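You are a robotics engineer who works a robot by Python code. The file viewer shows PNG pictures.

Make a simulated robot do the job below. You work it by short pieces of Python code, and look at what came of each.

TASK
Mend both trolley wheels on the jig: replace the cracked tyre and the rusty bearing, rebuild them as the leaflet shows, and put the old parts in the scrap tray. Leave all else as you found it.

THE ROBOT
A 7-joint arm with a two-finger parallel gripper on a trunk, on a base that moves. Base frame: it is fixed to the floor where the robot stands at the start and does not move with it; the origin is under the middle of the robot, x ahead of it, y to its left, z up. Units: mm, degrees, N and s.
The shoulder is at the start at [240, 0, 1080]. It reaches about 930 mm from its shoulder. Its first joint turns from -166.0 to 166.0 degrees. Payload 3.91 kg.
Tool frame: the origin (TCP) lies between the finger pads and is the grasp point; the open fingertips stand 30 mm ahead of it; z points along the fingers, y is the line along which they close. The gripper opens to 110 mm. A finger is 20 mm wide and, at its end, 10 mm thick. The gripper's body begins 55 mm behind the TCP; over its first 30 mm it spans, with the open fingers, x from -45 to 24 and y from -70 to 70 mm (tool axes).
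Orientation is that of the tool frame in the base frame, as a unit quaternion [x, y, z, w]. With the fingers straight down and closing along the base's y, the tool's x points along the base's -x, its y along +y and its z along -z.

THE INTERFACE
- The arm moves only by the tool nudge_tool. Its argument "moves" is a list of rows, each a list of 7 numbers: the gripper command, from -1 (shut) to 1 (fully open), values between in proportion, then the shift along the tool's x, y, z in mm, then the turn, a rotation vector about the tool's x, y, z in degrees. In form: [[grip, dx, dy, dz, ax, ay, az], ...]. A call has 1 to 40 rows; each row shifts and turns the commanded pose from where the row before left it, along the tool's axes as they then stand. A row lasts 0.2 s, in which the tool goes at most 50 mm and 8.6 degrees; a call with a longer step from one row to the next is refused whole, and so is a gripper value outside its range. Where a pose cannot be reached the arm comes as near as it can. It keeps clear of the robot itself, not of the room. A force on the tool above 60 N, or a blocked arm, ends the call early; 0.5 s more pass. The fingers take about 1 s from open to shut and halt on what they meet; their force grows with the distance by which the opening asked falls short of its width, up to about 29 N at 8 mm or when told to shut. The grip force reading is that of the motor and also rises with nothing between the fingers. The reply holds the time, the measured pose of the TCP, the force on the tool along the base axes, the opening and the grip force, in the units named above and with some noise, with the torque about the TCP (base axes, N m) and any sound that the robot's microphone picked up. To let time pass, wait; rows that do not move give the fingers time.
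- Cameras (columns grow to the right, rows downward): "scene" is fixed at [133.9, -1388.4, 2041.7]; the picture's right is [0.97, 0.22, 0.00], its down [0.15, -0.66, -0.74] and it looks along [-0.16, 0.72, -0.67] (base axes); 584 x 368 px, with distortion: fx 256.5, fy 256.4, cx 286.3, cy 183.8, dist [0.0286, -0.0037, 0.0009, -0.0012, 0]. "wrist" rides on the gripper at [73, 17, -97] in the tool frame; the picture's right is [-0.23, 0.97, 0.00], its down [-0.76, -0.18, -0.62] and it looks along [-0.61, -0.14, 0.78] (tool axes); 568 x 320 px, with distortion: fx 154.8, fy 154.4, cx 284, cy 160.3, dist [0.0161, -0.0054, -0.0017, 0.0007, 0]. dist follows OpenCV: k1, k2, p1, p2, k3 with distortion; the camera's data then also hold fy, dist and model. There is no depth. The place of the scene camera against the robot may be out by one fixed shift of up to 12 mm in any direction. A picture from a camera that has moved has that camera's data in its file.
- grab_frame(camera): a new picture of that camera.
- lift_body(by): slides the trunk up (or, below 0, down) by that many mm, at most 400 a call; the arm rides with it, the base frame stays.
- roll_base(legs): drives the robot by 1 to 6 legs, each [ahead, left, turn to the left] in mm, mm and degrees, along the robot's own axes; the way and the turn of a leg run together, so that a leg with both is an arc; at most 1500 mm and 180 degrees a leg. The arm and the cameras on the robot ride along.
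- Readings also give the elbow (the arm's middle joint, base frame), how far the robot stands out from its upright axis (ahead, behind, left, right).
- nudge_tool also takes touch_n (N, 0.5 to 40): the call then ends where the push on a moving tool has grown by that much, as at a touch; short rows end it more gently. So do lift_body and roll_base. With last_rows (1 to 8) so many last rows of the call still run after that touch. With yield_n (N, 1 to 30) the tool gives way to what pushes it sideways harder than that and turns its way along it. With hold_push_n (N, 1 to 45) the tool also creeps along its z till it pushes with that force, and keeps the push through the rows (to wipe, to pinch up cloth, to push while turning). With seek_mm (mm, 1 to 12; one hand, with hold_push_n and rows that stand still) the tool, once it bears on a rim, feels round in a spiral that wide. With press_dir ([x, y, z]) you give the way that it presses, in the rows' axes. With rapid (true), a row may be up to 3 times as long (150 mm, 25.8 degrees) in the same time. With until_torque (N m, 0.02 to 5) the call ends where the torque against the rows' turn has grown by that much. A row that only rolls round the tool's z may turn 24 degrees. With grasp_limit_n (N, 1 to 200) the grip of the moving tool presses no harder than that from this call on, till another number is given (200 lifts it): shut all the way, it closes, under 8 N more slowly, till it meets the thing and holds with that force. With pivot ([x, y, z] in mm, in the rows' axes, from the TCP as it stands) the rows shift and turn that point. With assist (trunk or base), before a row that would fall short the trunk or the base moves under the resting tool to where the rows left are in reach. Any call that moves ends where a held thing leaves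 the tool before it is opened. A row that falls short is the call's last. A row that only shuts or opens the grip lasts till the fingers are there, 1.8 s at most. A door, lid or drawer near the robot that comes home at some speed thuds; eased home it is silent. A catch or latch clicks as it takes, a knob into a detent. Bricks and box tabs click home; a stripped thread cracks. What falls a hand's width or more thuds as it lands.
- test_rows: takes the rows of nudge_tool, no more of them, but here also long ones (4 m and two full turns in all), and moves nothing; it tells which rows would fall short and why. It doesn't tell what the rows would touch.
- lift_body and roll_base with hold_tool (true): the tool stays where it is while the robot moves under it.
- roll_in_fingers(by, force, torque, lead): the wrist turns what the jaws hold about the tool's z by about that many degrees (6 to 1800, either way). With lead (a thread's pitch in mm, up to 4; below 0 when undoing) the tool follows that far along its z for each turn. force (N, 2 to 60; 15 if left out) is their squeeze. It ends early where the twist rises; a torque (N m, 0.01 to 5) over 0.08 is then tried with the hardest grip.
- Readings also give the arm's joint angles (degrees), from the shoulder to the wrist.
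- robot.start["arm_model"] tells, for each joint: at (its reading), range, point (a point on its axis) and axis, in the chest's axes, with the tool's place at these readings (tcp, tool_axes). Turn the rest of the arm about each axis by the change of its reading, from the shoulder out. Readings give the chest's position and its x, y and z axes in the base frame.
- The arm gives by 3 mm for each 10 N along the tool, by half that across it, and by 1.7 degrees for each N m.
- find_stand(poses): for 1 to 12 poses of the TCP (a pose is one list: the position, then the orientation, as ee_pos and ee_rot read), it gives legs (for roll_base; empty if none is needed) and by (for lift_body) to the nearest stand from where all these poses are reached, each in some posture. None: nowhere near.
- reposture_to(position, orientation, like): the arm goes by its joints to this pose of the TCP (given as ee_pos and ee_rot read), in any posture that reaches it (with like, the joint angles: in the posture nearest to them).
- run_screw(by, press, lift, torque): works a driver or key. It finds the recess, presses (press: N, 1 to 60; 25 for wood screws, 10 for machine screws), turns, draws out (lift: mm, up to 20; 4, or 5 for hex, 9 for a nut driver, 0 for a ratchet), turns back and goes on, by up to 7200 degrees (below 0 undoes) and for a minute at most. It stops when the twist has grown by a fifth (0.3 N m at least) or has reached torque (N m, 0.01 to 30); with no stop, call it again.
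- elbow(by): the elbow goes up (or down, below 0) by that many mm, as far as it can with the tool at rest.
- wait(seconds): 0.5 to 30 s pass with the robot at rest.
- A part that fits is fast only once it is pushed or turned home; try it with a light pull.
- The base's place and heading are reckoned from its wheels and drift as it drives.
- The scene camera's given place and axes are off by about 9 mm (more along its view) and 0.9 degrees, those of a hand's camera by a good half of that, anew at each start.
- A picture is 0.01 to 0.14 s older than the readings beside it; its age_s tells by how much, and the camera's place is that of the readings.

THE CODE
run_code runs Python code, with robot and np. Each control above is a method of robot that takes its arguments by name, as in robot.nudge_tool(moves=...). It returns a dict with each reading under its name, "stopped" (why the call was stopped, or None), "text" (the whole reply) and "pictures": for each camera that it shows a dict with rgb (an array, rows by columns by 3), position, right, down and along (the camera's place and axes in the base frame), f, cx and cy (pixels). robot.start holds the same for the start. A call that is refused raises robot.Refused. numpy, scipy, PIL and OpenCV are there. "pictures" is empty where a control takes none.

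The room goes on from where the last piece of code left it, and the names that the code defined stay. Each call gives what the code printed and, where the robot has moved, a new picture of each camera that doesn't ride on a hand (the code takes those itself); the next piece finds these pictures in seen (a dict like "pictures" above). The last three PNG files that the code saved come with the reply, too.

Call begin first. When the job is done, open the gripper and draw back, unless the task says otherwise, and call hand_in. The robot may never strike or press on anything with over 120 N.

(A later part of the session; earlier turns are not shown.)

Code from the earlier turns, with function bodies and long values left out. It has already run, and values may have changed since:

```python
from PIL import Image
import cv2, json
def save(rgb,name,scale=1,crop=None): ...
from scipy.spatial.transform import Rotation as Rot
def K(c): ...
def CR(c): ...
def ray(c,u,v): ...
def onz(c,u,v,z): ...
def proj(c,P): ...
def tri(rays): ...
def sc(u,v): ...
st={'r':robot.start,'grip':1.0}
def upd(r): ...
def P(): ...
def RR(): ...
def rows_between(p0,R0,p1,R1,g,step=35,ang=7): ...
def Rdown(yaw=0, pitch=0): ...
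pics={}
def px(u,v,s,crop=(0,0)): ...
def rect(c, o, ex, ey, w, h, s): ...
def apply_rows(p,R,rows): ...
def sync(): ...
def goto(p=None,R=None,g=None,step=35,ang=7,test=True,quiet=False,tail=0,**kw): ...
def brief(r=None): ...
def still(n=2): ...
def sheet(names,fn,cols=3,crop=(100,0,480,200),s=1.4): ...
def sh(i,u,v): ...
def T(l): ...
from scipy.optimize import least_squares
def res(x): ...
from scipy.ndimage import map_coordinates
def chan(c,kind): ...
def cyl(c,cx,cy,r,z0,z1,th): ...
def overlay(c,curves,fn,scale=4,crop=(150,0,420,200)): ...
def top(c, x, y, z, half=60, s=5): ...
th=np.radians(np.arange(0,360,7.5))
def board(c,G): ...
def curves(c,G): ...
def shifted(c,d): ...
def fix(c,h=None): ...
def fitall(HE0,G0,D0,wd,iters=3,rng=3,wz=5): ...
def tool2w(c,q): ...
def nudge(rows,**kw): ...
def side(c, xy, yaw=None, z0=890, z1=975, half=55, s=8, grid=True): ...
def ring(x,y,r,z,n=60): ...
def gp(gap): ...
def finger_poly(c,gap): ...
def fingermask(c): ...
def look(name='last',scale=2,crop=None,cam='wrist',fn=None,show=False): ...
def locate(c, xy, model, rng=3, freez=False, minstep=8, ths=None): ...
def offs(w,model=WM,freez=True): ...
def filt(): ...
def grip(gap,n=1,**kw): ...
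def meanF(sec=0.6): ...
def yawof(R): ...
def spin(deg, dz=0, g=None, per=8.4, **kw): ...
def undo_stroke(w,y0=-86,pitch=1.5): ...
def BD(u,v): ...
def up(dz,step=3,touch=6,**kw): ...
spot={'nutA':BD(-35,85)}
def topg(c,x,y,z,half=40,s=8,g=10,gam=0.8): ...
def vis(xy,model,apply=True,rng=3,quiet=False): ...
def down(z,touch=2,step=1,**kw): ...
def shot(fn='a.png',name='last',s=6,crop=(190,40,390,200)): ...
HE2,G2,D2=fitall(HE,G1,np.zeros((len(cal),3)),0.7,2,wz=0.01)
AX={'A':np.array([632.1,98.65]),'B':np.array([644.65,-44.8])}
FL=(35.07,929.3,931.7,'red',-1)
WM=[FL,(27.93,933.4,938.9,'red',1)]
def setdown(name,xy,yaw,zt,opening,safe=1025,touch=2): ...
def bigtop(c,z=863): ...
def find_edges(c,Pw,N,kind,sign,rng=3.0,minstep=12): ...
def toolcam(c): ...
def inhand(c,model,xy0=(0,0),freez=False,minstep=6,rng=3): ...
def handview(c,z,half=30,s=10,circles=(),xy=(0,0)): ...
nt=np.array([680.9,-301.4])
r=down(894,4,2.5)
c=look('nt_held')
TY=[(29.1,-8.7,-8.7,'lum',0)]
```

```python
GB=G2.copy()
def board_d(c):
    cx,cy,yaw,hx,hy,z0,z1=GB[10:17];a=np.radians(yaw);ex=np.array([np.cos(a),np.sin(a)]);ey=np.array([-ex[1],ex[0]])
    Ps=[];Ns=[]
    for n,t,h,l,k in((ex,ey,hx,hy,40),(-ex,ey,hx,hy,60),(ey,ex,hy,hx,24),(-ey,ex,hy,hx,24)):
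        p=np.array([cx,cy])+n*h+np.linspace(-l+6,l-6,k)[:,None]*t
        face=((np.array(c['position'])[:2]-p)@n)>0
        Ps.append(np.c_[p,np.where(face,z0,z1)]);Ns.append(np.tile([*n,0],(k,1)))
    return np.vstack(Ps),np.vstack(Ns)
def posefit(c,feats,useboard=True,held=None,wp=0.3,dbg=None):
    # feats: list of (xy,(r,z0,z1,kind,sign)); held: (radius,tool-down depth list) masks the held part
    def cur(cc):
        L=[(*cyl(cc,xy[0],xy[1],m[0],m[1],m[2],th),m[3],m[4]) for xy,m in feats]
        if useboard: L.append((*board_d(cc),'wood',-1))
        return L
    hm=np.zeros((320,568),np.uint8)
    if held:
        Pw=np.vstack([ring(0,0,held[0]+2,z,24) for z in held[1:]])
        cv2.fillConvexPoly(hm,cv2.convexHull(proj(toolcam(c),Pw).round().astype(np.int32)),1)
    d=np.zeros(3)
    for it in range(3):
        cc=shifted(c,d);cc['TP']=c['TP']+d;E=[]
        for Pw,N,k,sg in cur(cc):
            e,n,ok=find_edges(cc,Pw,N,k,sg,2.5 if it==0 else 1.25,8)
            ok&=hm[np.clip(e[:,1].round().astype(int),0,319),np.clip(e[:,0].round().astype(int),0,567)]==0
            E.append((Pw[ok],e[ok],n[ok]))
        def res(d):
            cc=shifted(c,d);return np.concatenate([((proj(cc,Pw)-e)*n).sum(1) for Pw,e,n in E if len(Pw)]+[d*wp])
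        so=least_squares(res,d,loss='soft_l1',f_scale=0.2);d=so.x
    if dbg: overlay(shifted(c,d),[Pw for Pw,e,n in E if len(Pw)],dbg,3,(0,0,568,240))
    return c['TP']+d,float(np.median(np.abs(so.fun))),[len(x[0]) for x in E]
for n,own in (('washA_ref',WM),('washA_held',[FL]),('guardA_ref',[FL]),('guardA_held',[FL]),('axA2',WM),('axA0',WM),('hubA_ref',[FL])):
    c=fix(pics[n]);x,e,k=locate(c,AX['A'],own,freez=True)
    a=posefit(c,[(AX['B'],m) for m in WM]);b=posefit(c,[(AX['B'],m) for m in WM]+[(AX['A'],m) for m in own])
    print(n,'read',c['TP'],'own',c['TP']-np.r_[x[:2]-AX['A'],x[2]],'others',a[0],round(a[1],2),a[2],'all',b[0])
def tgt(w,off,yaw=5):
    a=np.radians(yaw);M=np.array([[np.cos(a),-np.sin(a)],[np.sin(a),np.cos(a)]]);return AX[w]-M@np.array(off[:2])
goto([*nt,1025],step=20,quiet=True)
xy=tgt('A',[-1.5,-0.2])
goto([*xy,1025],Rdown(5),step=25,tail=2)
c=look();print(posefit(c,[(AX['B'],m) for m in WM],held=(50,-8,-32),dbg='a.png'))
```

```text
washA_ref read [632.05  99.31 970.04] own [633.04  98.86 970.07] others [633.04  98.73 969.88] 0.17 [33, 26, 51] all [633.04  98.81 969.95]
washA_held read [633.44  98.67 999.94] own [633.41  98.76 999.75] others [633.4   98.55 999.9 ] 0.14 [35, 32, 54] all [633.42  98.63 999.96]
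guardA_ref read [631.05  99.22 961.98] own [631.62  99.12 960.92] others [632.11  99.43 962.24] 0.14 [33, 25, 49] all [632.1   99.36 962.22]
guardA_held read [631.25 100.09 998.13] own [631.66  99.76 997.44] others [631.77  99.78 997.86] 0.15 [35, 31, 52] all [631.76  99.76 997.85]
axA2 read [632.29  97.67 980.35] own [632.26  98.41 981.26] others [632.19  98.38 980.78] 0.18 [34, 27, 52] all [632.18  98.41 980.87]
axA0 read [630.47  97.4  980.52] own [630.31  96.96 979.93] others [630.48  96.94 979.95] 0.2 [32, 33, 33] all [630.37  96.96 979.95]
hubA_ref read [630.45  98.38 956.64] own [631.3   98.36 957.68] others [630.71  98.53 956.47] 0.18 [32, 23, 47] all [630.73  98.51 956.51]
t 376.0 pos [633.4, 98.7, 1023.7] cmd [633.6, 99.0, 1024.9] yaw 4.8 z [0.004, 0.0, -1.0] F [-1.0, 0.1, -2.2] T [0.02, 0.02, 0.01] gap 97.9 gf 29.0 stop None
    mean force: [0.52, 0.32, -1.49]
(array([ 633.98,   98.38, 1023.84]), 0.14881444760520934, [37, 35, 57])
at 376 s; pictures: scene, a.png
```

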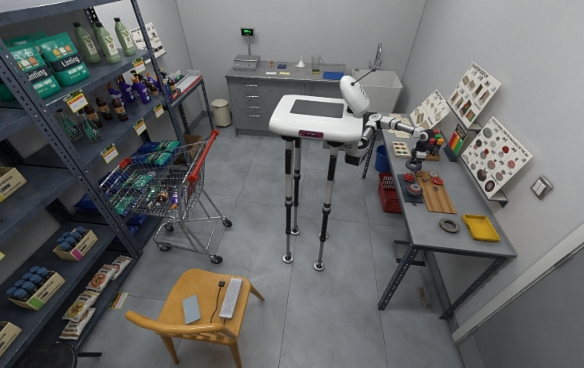

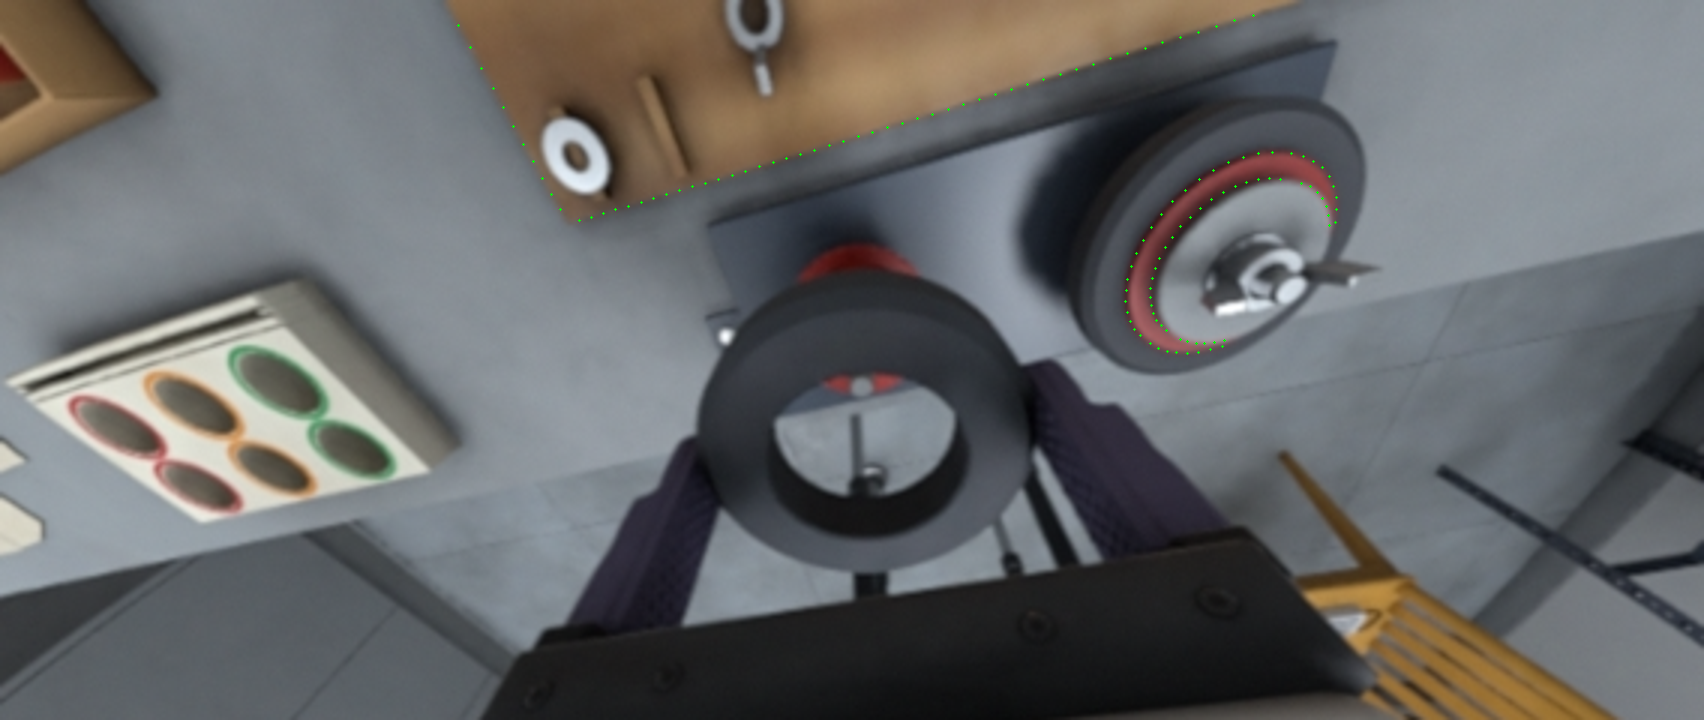

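```python
FE={'list':[(AX['B'],m) for m in WM]}
def vfix(held=None,extra=(),apply=True,dbg=None):
    c=look();t,e,n=posefit(c,FE['list']+list(extra),held=held,dbg=dbg)
    print('  true',t,'cmd',st['cp'],round(e,2),n)
    if apply and e<0.3 and sum(n)>40 and np.linalg.norm(t-st['cp'])<9:
        st['cp']=t.copy();st['var']=0.005;st['lastp']=t.copy()
    return t
def align(xy,z,held=None,extra=(),tol=0.3,tries=6,yaw=None):
    R=None if yaw is None else Rdown(yaw)
    goto([*xy,z+4],R,step=15,tail=2,quiet=True);vfix(held,extra)
    for i in range(tries):
        goto([*xy,z+(2 if i%2 else 0)],R,step=5,tail=2,quiet=True,test=False);t=vfix(held,extra)
        if np.linalg.norm(t[:2]-xy)<tol: break
    return t
H=(50,-8,-32)
align(xy,952,H,yaw=5)
r=goto([*xy,931],step=1,touch_n=3,test=False)
print(meanF());vfix(H,apply=False)
shot('a.png');
```

```text
true [634.18  99.52 955.3 ] cmd [633.63  99.   955.87] 0.2 [32, 26, 51]
  true [633.42  99.44 952.27] cmd [633.57  98.98 952.  ] 0.24 [32, 26, 50]
  true [633.96  98.06 954.13] cmd [633.58  98.98 954.  ] 0.23 [32, 23, 51]
  true [633.6   99.08 951.55] cmd [633.58  98.98 952.  ] 0.16 [32, 27, 50]
t 382.1 pos [633.8, 98.6, 945.6] cmd [633.6, 99.1, 945.6] yaw 4.8 z [-0.006, -0.0, -1.0] F [0.3, 0.2, -1.3] T [0.02, 0.0, 0.02] gap 97.9 gf 28.6 stop stopped in row 10: the force on the tool changed by as much as was asked; the commanded pose now lies on the row's line, as far along as the tool got
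    stopped in row 10: the force on the tool changed by as much as was asked; the commanded pose now lies on the row's line, as far along as the tool got
[-0.34 -0.25 -1.52]
  true [635.2   98.27 944.81] cmd [633.6   99.05 945.6 ] 0.22 [32, 22, 50]
at 383 s; pictures: scene, a.png
```

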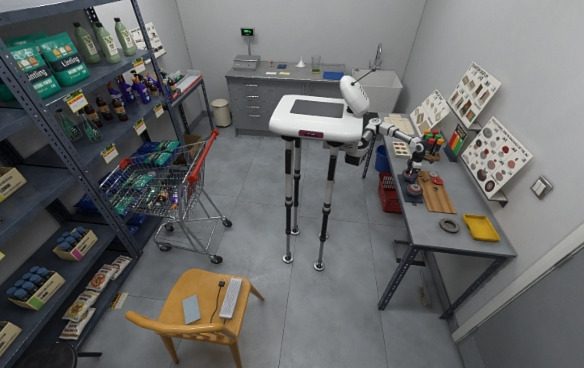

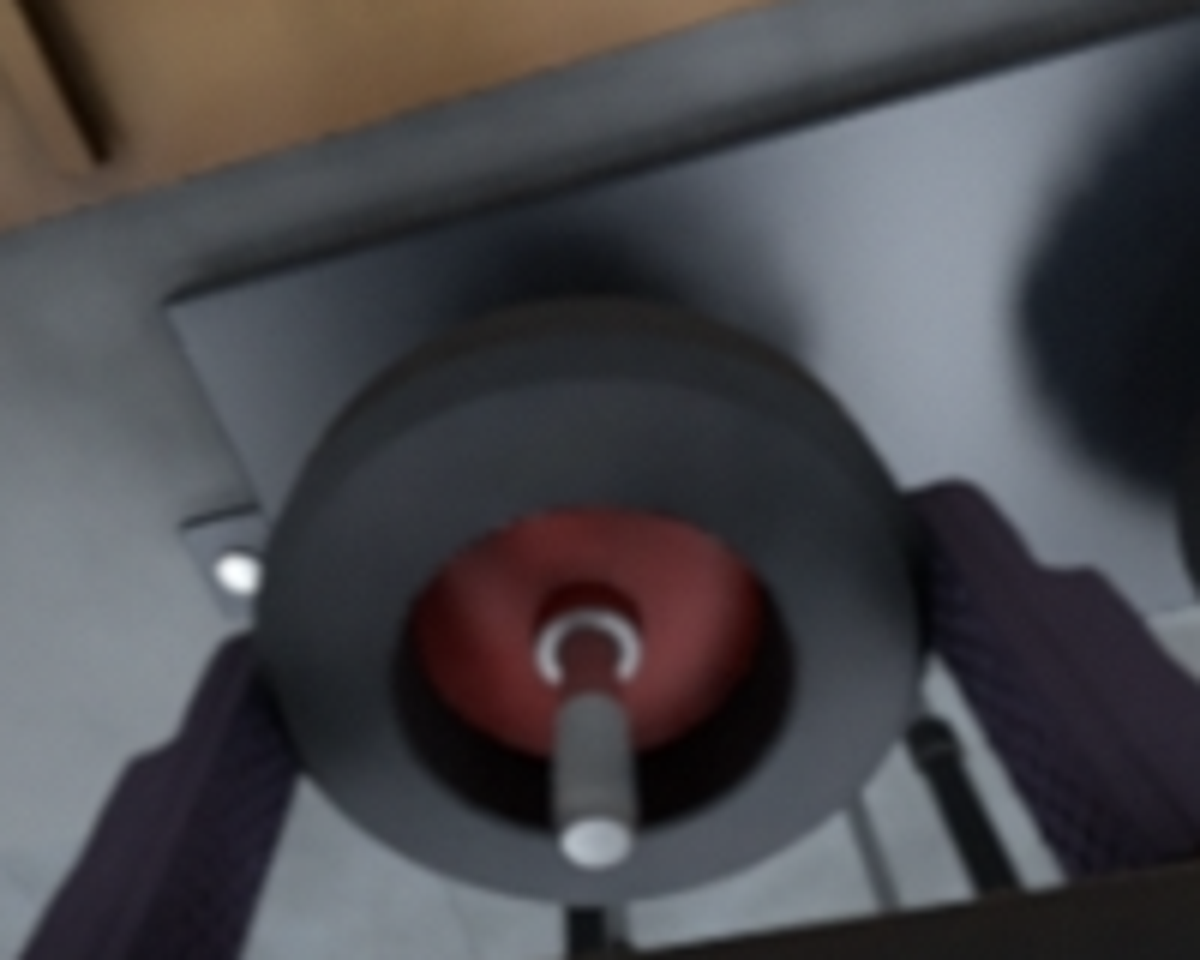

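```python
c=fix(pics['last'])
print(inhand(c,TY,(-1.5,0),freez=True))
t=vfix(H,apply=False);c=fix(pics['last']);c2=shifted(c,t-c['TP'])
a=topg(c2,*AX['A'],915.5,35,11,5);cv2.circle(a,(385,385),int(28.3*11),(255,255,0),1)
b=handview(c,-8.2,35,11,[29.1],(-1.5,-0.2))
Image.fromarray(np.hstack([a,b])).save('a.png')
c=fix(pics['A_open']);t=posefit(c,FE['list'])[0];c2=shifted(c,t-c['TP'])
ims=[]
for z,r_ in ((915.5,28.3),(921,8),(927.5,29.1)):
    a=topg(c2,*AX['A'],z,35,8,5);cv2.circle(a,(280,280),int(r_*8),(255,255,0),1);ims.append(a)
Image.fromarray(np.hstack(ims)).save('b.png')
```

```text
(array([-1.94, -0.08,  0.06]), 0.2297968282846039, 40)
  true [635.19  98.34 944.76] cmd [633.6   99.05 945.6 ] 0.22 [30, 23, 50]
at 383 s; pictures: a.png, b.png
```

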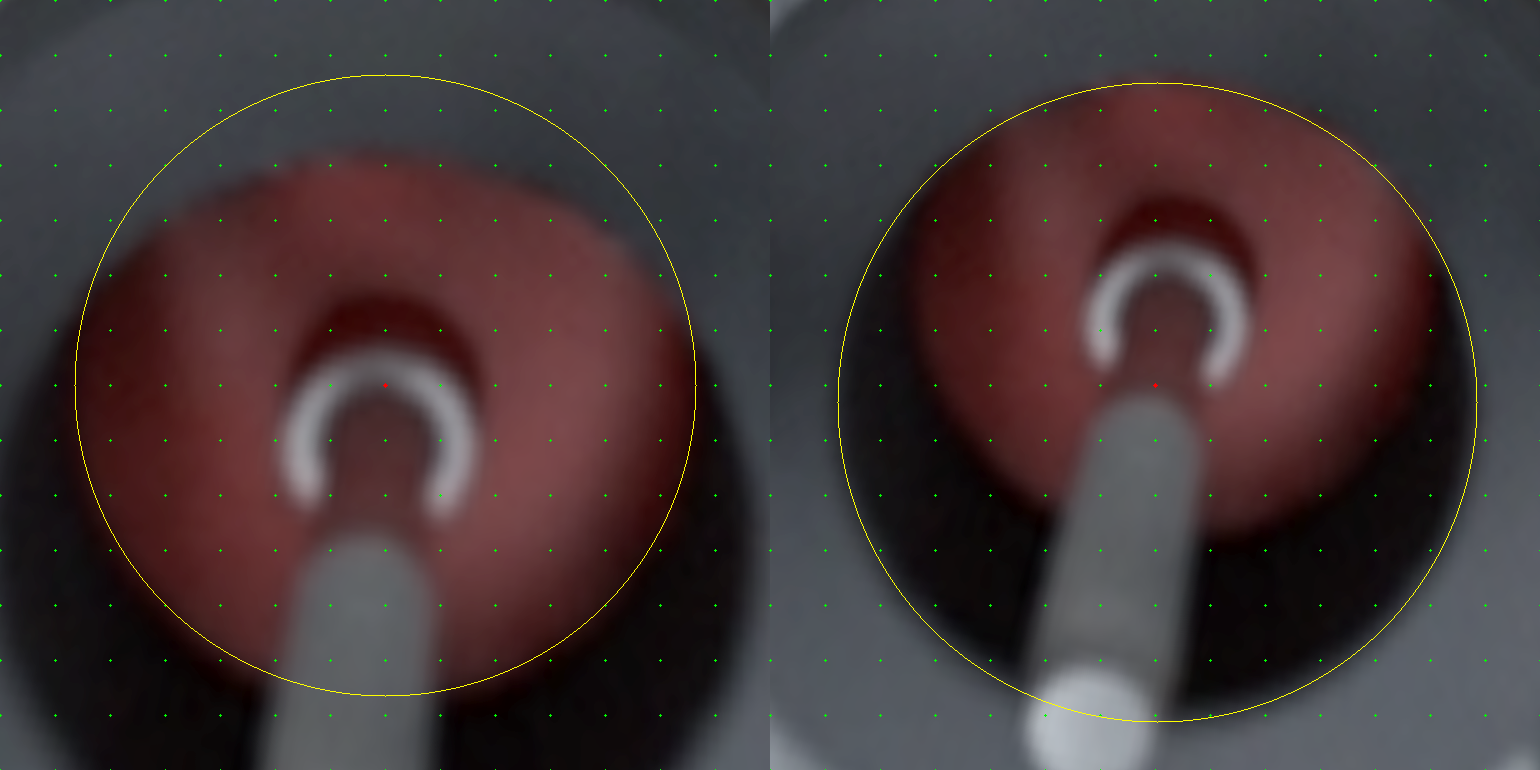

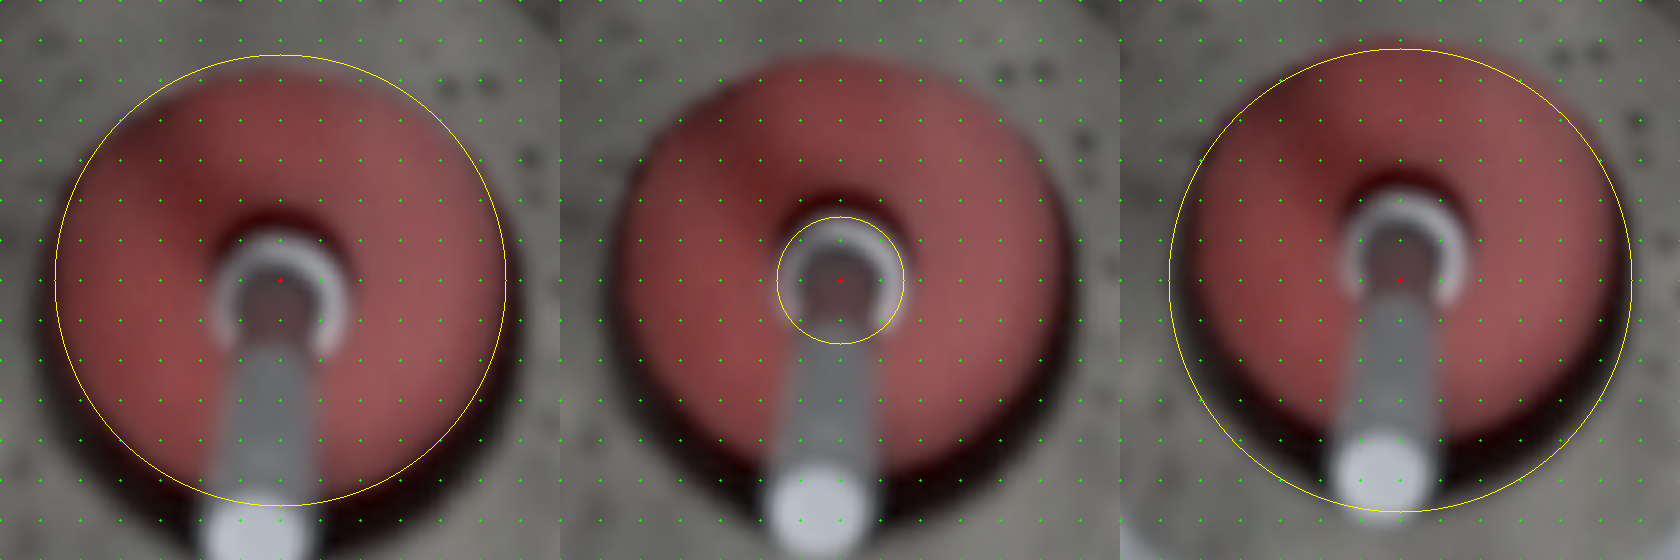

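```python
st['cp']=np.array([634.6,98.6,945.0])
for z in np.arange(943.5,933.9,-1.5):
    goto([*xy,z],test=False,quiet=True,tail=1);F=meanF(0.5);print(z,P(),F,st['r']['ft_torque']);vfix(H,apply=False)
    if F[2]>3 or np.linalg.norm(F[:2])>5: break
shot('a.png');
```

```text
943.5 [632.3  99.2 943.6] [ 0.25 -0.12 -1.23] [-0.04, -0.06, 0.0]
  true [633.69  99.41 942.87] cmd [633.23  99.04 943.53] 0.21 [32, 25, 48]
942.0 [633.6  98.1 942.7] [ 0.2   0.08 -1.19] [0.03, 0.0, 0.01]
  true [633.81  99.38 941.38] cmd [633.58  98.98 942.  ] 0.22 [32, 23, 48]
940.5 [633.1  99.7 940.3] [-0.42  0.1  -1.28] [0.04, 0.02, 0.0]
  true [633.91  99.35 939.38] cmd [633.47  99.16 940.57] 0.22 [32, 21, 48]
939.0 [633.6  99.8 939.2] [-0.45 -0.07 -1.38] [0.03, 0.02, 0.0]
  true [633.94  99.32 937.76] cmd [633.58  98.98 939.  ] 0.21 [30, 19, 48]
937.5 [633.2  99.3 937. ] [-0.02  0.69 -0.35] [0.02, -0.04, 0.01]
  true [633.89  99.22 936.83] cmd [633.53  99.04 937.41] 0.2 [25, 19, 48]
936.0 [633.2  99.3 937. ] [-0.62 -0.26  4.99] [0.02, -0.03, -0.01]
  true [633.88  99.2  936.76] cmd [633.58  98.98 936.  ] 0.22 [29, 23, 48]
at 389 s; pictures: scene, a.png
```

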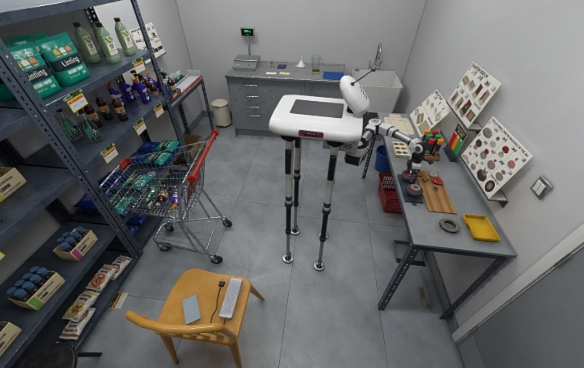

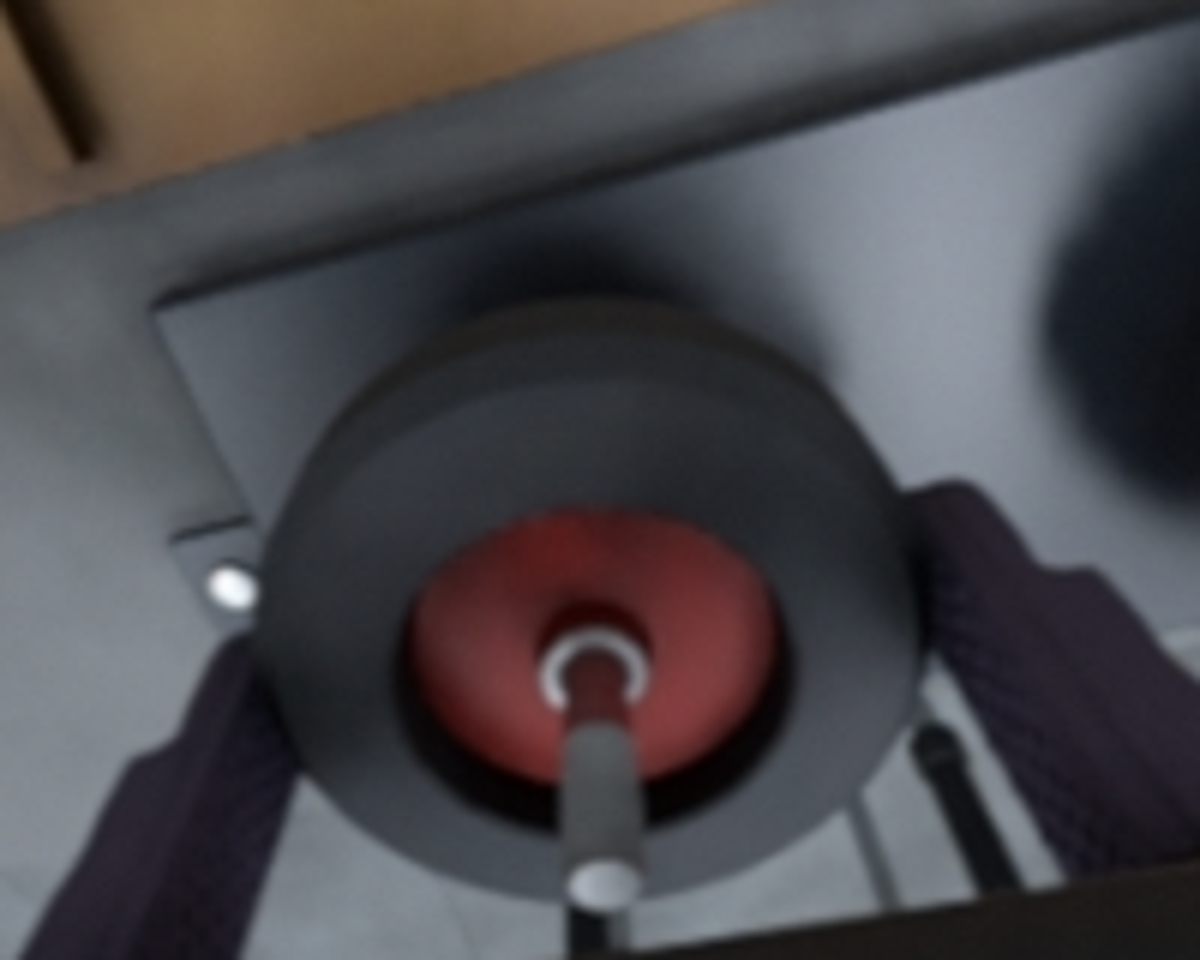

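```python
goto([*xy,937],test=False,quiet=True)
grip(110,2)
goto([*AX['A'],1030],step=15,quiet=True)
def pick_prep(name,opening,model,zview,yaw=5,safe=1030,xy=None):
    xy=spot[name] if xy is None else np.array(xy,float)
    goto([*st['cp'][:2],max(safe,st['cp'][2])],quiet=True,step=20)
    goto([*xy,safe],Rdown(yaw),g=gp(opening),quiet=True)
    goto([*xy,zview],step=25,tail=2,quiet=True)
    c=look(name+'_pre');x,e,n=locate(c,xy,model,minstep=6)
    print(' part',x,round(e,2),n,'tool',c['TP'],'cmd',st['cp'])
    # place of the part in terms of my commanded pose
    return x[:2]+(st['cp']-c['TP'])[:2],c
HUBB=[(35.07,880.8,883.2,'red',-1)]
p,c=pick_prep('hubA',82,[(35.07,880.8,883.2,'wood',0)],925)
overlay(c,[cyl(c,*(p-(st['cp']-c['TP'])[:2]),35.07,880.8,883.2,th)[0]],'a.png',6,(190,40,390,200));print(p)
```

```text
part [822.45 125.7   -0.  ] 0.18 48 tool [822.55 124.71 923.7 ] cmd [821.87 125.28 924.84]
[821.76 126.27]
at 396 s; pictures: scene, a.png
```

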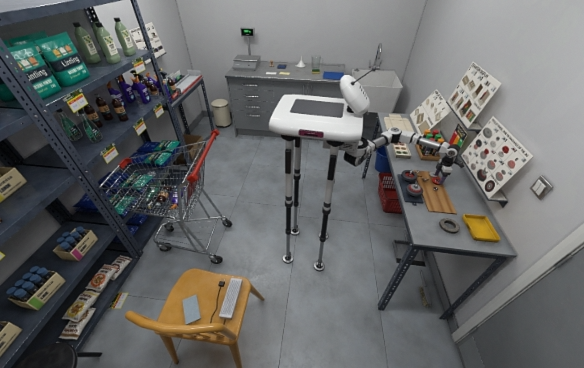

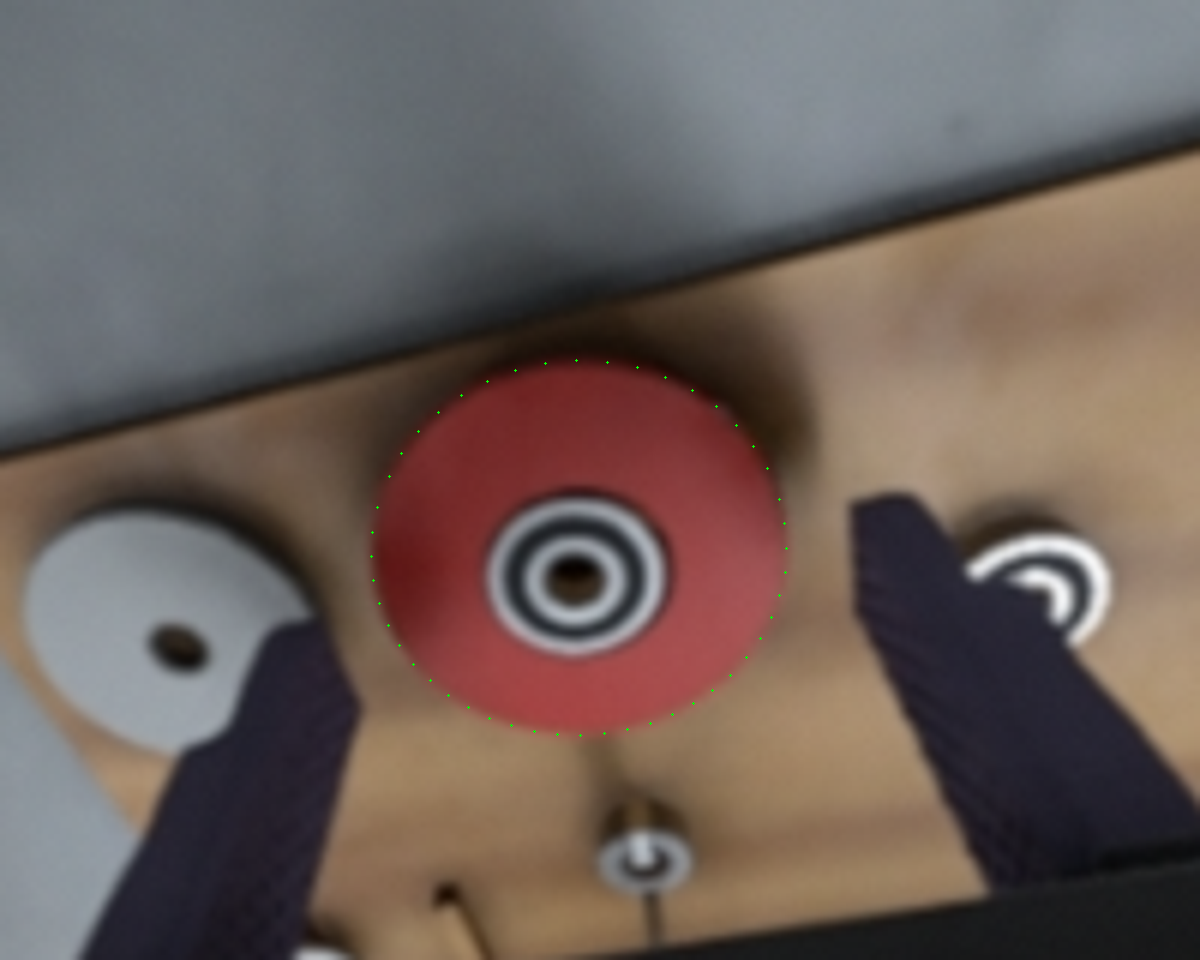

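```python
goto([*p,908.6],step=5,tail=1,quiet=True)
grip(0,2);brief()
goto([*p,950],step=8,tail=2,quiet=True)
c=look('hubA_held2')
def fitring(c,xy,z,rs,signs,kind='lum',freez=False,rng=2):
    # concentric flat circles with free radii
    x=np.r_[xy,rs]
    for it in range(3):
        E=[find_edges(c,*cyl(c,x[0],x[1],r_,z,z,th),kind,sg,rng if it==0 else 1.25,6) for r_,sg in zip(x[2:],signs)]
        def res(x): return np.concatenate([((proj(c,cyl(c,x[0],x[1],r_,z,z,th)[0][ok])-e[ok])*n[ok]).sum(1) for r_,(e,n,ok) in zip(x[2:],E) if ok.any()]+[(x[2:]-rs)*0.01])
        so=least_squares(res,x,loss='soft_l1',f_scale=0.2);x=so.x
    return x,round(float(np.median(np.abs(so.fun))),2),len(so.fun)
c0=fix(pics['hubA_ref']);t0=posefit(c0,FE['list'])[0];print('axle in tool at ref',Rot.from_euler('z',-5,degrees=True).apply(np.r_[AX['A']-t0[:2],0]),t0)
for n in ('hubA_ref','hubA_held','hubA_held2'):
    cc=fix(pics[n]);t=toolcam(cc)
    print(n,'flange',inhand(cc,[(35.07,-27.5,-25.1,'red',-1)],freez=True),'ring',fitring(t,[0,0],-24.5,np.array([8.3,12.]),[-1,1]))
Image.fromarray(np.hstack([handview(fix(pics[n]),-24.5,20,14,[5,12]) for n in ('hubA_ref','hubA_held','hubA_held2')])).save('a.png')
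```

```text
t 397.9 pos [823.3, 125.4, 908.4] cmd [821.9, 126.1, 908.6] yaw 4.8 z [-0.002, -0.0, -1.0] F [0.1, 0.0, -0.5] T [0.02, 0.02, -0.01] gap 68.9 gf 29.6 stop None
    mean force: [0.12, 0.16, 0.07]
axle in tool at ref [ 1.4  -0.01  0.  ] [630.71  98.53 956.47]
hubA_ref flange (array([ 0.86,  0.22, -1.01]), 0.12529012898049258, 36) ring (array([ 1.42,  0.09,  8.35, 12.06]), 0.06, 84)
hubA_held flange (array([ 0.44,  0.13, -1.98]), 0.13850338236881357, 36) ring (array([ 1.19,  0.75,  8.38, 12.03]), 0.07, 98)
hubA_held2 flange (array([-0.43,  0.44, -0.56]), 0.20385421431789358, 36) ring (array([-0.39,  0.92,  8.47, 12.18]), 0.08, 98)
at 400 s; pictures: scene, a.png
```

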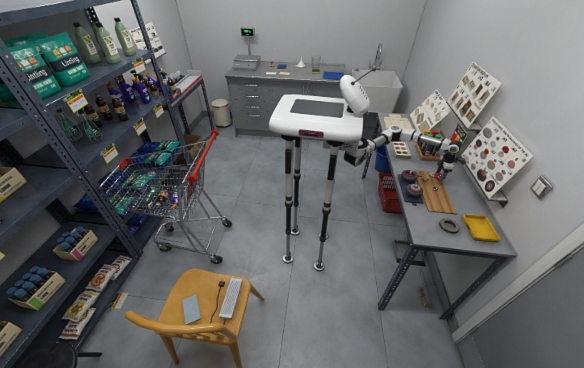

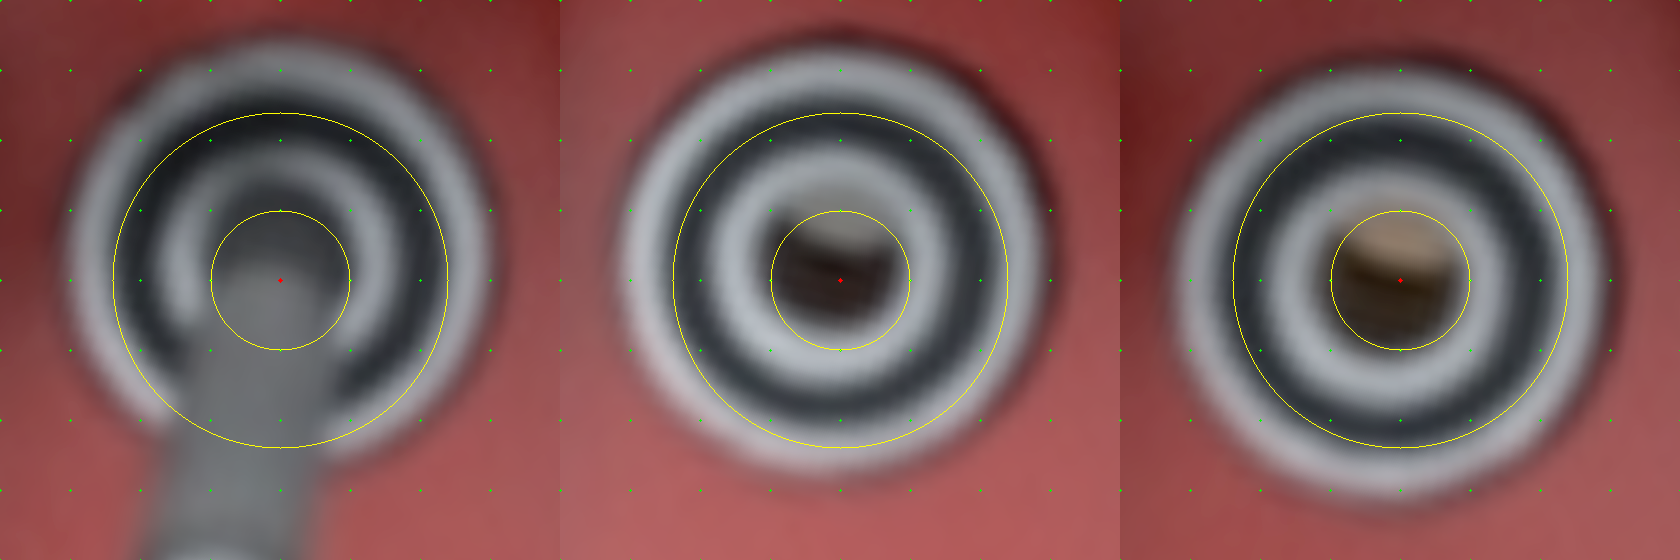

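```python
def ringmodel(z): return [(8.35,z,z,'lum',-1),(12.06,z,z,'lum',1)]
def bear(c,x0,z=-23.5): 
    x,e,n=inhand(c,ringmodel(z),x0,freez=True,rng=2);return np.r_[x[:2],x[2]+z],e,n
off,e,n=bear(fix(pics['hubA_held2']),(0,0.8));print(off,e,n)
goto([*p,1035],step=15,quiet=True)
xy=tgt('A',off)
goto([*xy,1035],Rdown(5),step=20,quiet=True)
H=(35,-24,-28,-40)
align(xy,1003,H,yaw=5)
print(bear(fix(pics['last']),off[:2]))
def descend(xy,z_to,H,step=1.5,fmax=3,chk=None,extra=(),flat=5):
    z=st['cp'][2]
    while z>z_to+0.3:
        z=max(z-step,z_to)
        goto([*xy,z],test=False,quiet=True,tail=1);F=meanF(0.5)
        c=look();t,e,n=posefit(c,FE['list']+list(extra),held=H)
        ok=True;msg=''
        if chk: ok,msg=chk(c)
        print('z %.1f'%z,'err',t[:2]-xy,'tz %.1f'%t[2],'F',F,msg)
        if F[2]>fmax or np.linalg.norm(F[:2])>flat: return 'force'
        if not ok: return 'check'
        if e<0.3 and sum(n)>40 and np.linalg.norm(F)<2 and np.linalg.norm(t[:2]-xy)<4:
            st['cp'][:2]=0.5*(st['cp'][:2]+t[:2]);st['var']=0.005
    return 'done'
def chkb(c):
    o,e,n=bear(c,off[:2],off[2]);return (abs(o[2]-off[2])<1.3 and np.linalg.norm(o[:2]-off[:2])<1.3),'bearing %s'%o
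print(descend(xy,987,H,chk=chkb))
shot('a.png');
```

```text
[  0.45   0.75 -23.16] 0.0729087982710211 96
  true [ 631.75   96.5  1006.93] cmd [ 631.68   97.79 1006.99] 0.17 [36, 32, 54]
  true [ 631.49   97.88 1002.61] cmd [ 631.7    97.87 1003.  ] 0.17 [35, 32, 53]
(array([  0.56,   0.73, -23.04]), 0.07047166702938734, 96)
z 1001.1 err [0.91 0.27] tz 1001.4 F [ 0.28 -0.29 -0.87] bearing [  0.52   0.74 -23.11]
z 999.6 err [0.87 0.05] tz 1000.1 F [ 0.01 -0.2  -0.57] bearing [  0.52   0.73 -23.09]
z 998.1 err [-0.63 -0.14] tz 998.6 F [-0.09  0.1  -0.89] bearing [  0.48   0.74 -23.17]
z 996.6 err [-0.53 -0.19] tz 997.5 F [-0.1   0.14 -0.53] bearing [  0.54   0.73 -23.07]
z 995.1 err [-0.45  0.48] tz 995.7 F [ 0.24 -0.53 -0.89] bearing [  0.5    0.73 -23.12]
z 993.6 err [0.64 0.66] tz 993.9 F [ 0.37 -0.11 -0.7 ] bearing [  0.07   0.23 -22.93]
z 992.1 err [0.23 0.21] tz 992.1 F [-0.29  0.12 -0.79] bearing [  0.21   0.35 -22.94]
z 990.6 err [0.25 0.16] tz 990.9 F [ 0.19 -0.08 -0.82] bearing [  0.09   0.25 -22.92]
z 989.1 err [0.23 0.15] tz 989.6 F [-0.21 -0.18 -0.64] bearing [  0.03   0.23 -22.97]
z 987.6 err [ 0.05 -0.51] tz 988.1 F [-1.76  1.64 -0.03] bearing [  0.54   0.74 -22.97]
z 987.0 err [-0.11 -0.32] tz 986.9 F [-1.    0.1  -0.79] bearing [  0.6    0.77 -22.98]
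done
at 417 s; pictures: scene, a.png
```

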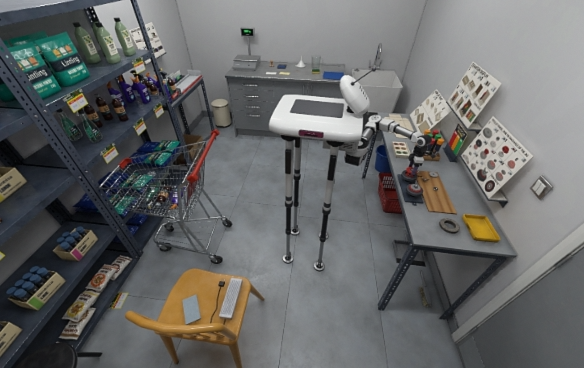

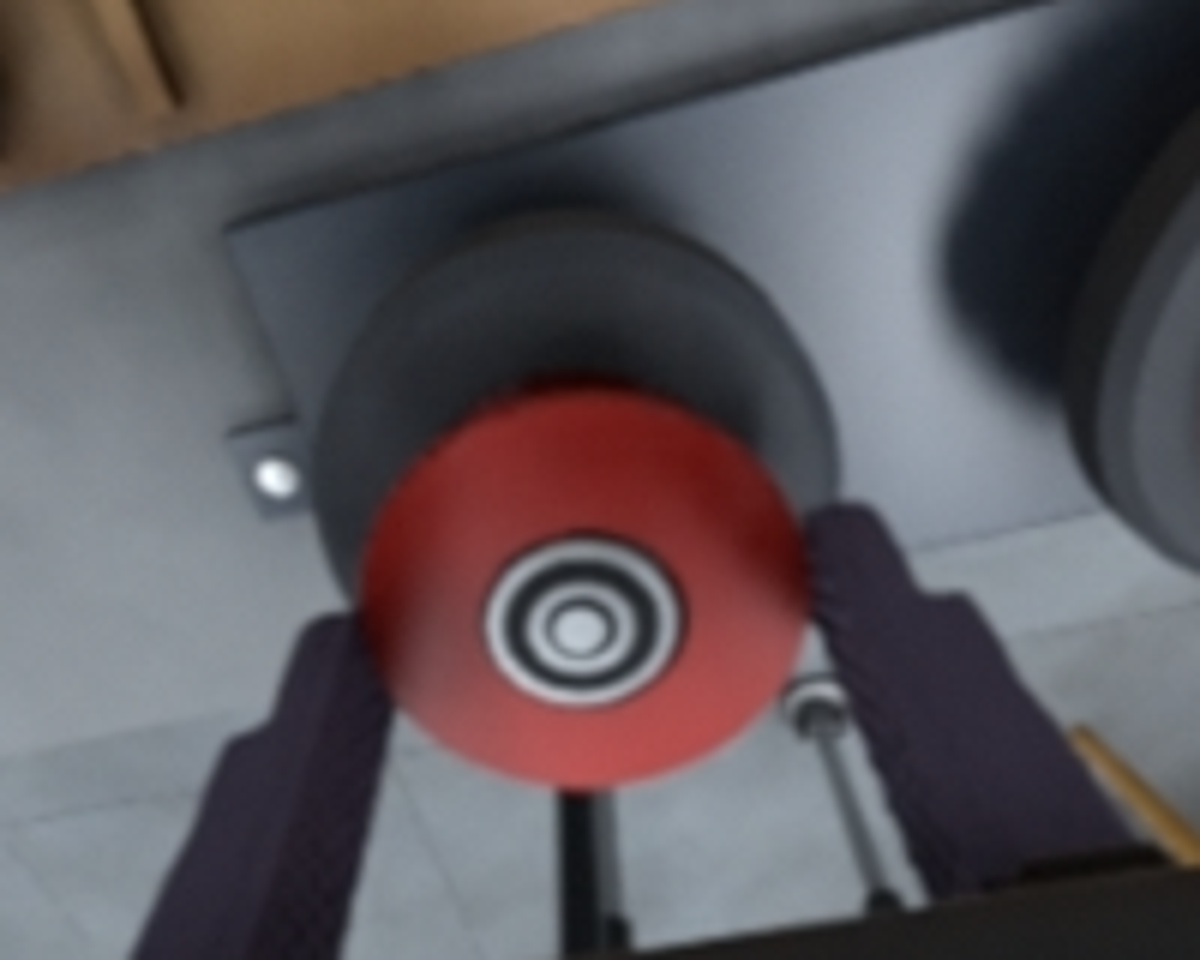

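```python
xy=tgt('A',[0.2,0.4])
print(descend(xy,970,H,step=3))
print(descend(xy,953,H,step=1.5))
shot('a.png');
```

```text
z 984.0 err [ 0.2  -0.15] tz 984.1 F [-0.36  0.59 -0.61] 
z 981.0 err [0.21 0.01] tz 980.9 F [-0.1   0.12 -0.91] 
z 978.0 err [0.31 0.12] tz 978.1 F [-0.16  0.12 -0.79] 
z 975.0 err [-0.64 -0.1 ] tz 974.8 F [ 0.31 -0.07 -0.34] 
z 972.0 err [ 0.38 -0.07] tz 972.2 F [-0.19 -0.09 -0.79] 
z 970.0 err [0.32 0.04] tz 970.6 F [-0.06  0.17 -0.75] 
done
z 968.5 err [-0.14 -0.21] tz 968.7 F [ 0.11  0.47 -0.81] 
z 967.0 err [-0.01 -0.12] tz 967.5 F [ 0.63 -0.14 -1.08] 
z 965.5 err [-0.27 -0.27] tz 965.8 F [-0.07  0.07 -0.03] 
z 964.0 err [-0.11 -0.07] tz 964.5 F [-0.45  0.48  0.34] 
z 962.5 err [-0.41 -0.23] tz 962.5 F [-0.63  0.15 -0.52] 
z 961.0 err [0.2  0.22] tz 961.6 F [-0.22 -0.76 -0.26] 
z 959.5 err [0.1 0.1] tz 960.5 F [-0.77  0.03 -0.42] 
z 958.0 err [-0.09  0.25] tz 959.0 F [-0.49  0.23 -0.02] 
z 956.5 err [-0.24  0.25] tz 957.4 F [-0.58  0.14 -0.22] 
z 955.0 err [-0.26 -0.63] tz 956.3 F [-0.56  0.56  0.79] 
z 953.5 err [-0.1  -0.51] tz 956.3 F [-2.7   0.02  5.13] 
force
at 435 s; pictures: scene, a.png
```

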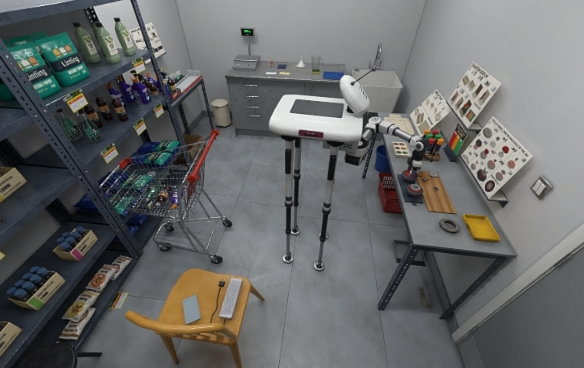

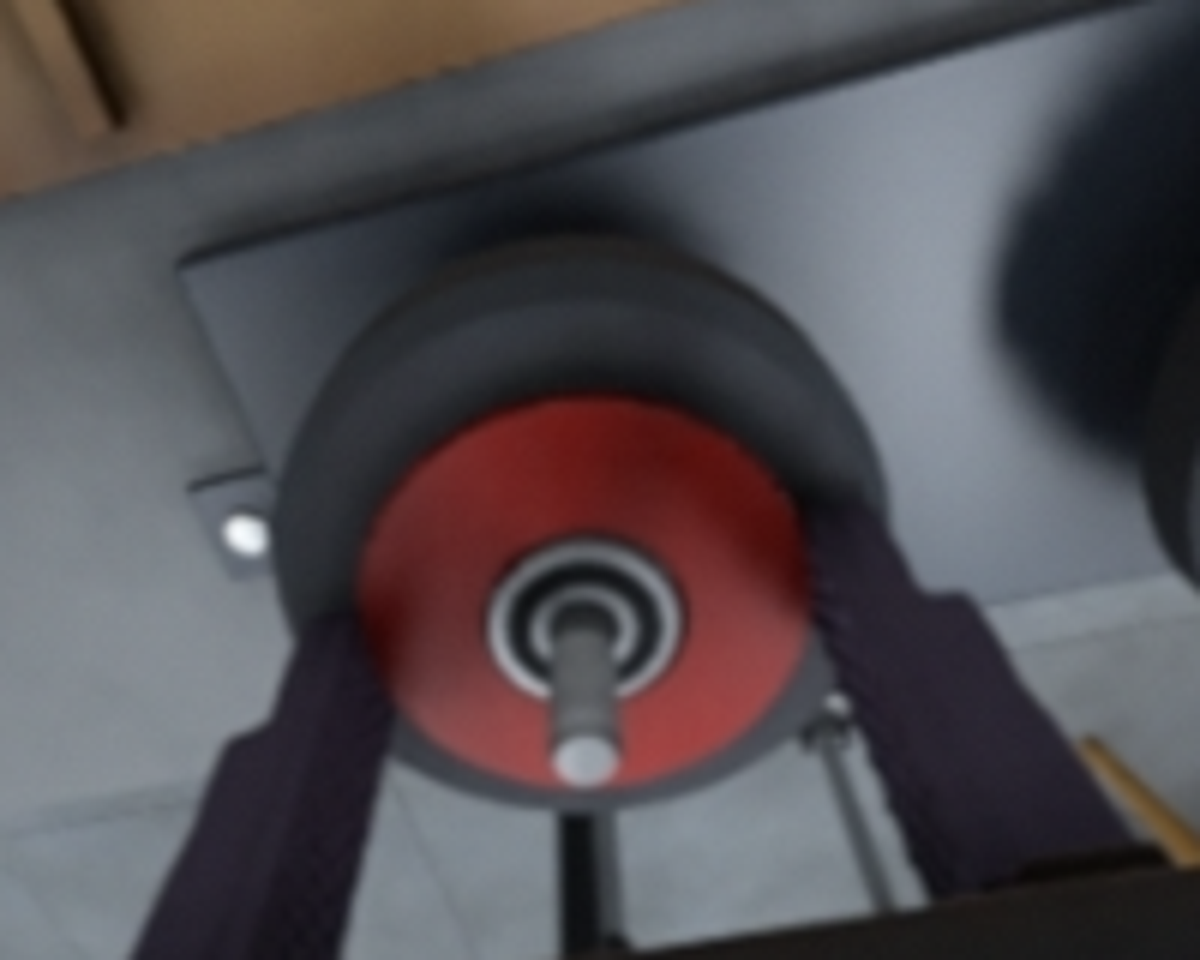

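```python
goto(st['cp']+[0,0,2],test=False,quiet=True)
grip(82,2)
goto([*AX['A'],975],step=8,tail=2,quiet=True)
def check_top(w,name='last',bearing=True):
    c=look(name) if name=='last' else fix(pics[name])
    t=posefit(c,FE['list'])[0];c2=shifted(c,t-c['TP']);c2['TP']=t
    print(name,'flange',locate(c2,AX[w],[FL],freez=True))
    if bearing: print('   bearing',locate(c2,AX[w],ringmodel(932),freez=True,rng=2))
check_top('A');check_top('A','hubA_ref')
shot('a.png')
p,c=pick_prep('guardA',70,[(28,868.5,874.3,'wood',1)],915)
goto([*p,903],step=5,quiet=True)
down(894,2);zt=st['cp'][2]
grip(0,2);brief()
goto([*p,940],step=8,tail=2,quiet=True)
c=look('guardA_held2')
for n in ('guardA_ref','guardA_held','guardA_held2'):
    cc=fix(pics[n]);t=toolcam(cc)
    print(n,'rim',inhand(cc,[(27.93,-28.8,-23.3,'lum',0)],freez=True),'hole',fitring(t,[0,0],-23.3,np.array([5.7]),[1]))
c0=fix(pics['guardA_ref']);t0=posefit(c0,FE['list'])[0];print('axle in tool at ref',Rot.from_euler('z',-5,degrees=True).apply(np.r_[AX['A']-t0[:2],0]),t0)
Image.fromarray(np.hstack([handview(fix(pics[n]),-23.3,35,8,[5.7,28]) for n in ('guardA_ref','guardA_held','guardA_held2')])).save('b.png')
```

```text
last flange (array([632.38,  98.01,  -1.16]), 0.11872875505599605, 48)
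   bearing (array([631.92,  98.36,  -0.52]), 0.07085095277481505, 82)
hubA_ref flange (array([631.51,  98.82,  -1.21]), 0.1798186523042244, 35)
   bearing (array([632.08,  98.71,   0.04]), 0.0583762489127803, 82)
 part [814.17 203.26   0.  ] 0.18 43 tool [812.86 203.89 915.99] cmd [814.8  203.09 915.01]
t 445.2 pos [814.4, 202.6, 898.0] cmd [816.1, 202.5, 898.0] yaw 5.3 z [0.002, 0.0, -1.0] F [-0.1, -0.1, 0.9] T [-0.01, -0.02, -0.01] gap 70.0 gf 0.0 stop stopped in row 9: the force on the tool changed by as much as was asked; the commanded pose now lies on the row's line, as far along as the tool got
    stopped in row 9: the force on the tool changed by as much as was asked; the commanded pose now lies on the row's line, as far along as the tool got
t 446.5 pos [814.3, 202.5, 898.1] cmd [815.6, 202.5, 898.0] yaw 5.0 z [-0.002, -0.002, -1.0] F [0.3, -0.7, 0.0] T [-0.03, 0.01, -0.01] gap 54.8 gf 28.5 stop None
    mean force: [-0.23, 0.11, 0.55]
guardA_ref rim (array([-1.67,  0.17, -1.64]), 0.26303738861129655, 32) hole (array([-0.58, -0.04,  6.41]), 0.08, 37)
guardA_held rim (array([0.48, 0.03, 0.46]), 0.18029019527868734, 24) hole (array([-0.06, -0.05,  5.8 ]), 0.09, 49)
guardA_held2 rim (array([-0.21, -0.02,  1.2 ]), 0.06832138039516142, 29) hole (array([-0.91, -0.08,  5.85]), 0.15, 41)
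axle in tool at ref [-0.08 -0.77  0.  ] [632.11  99.43 962.24]
at 448 s; pictures: scene, a.png, b.png
```

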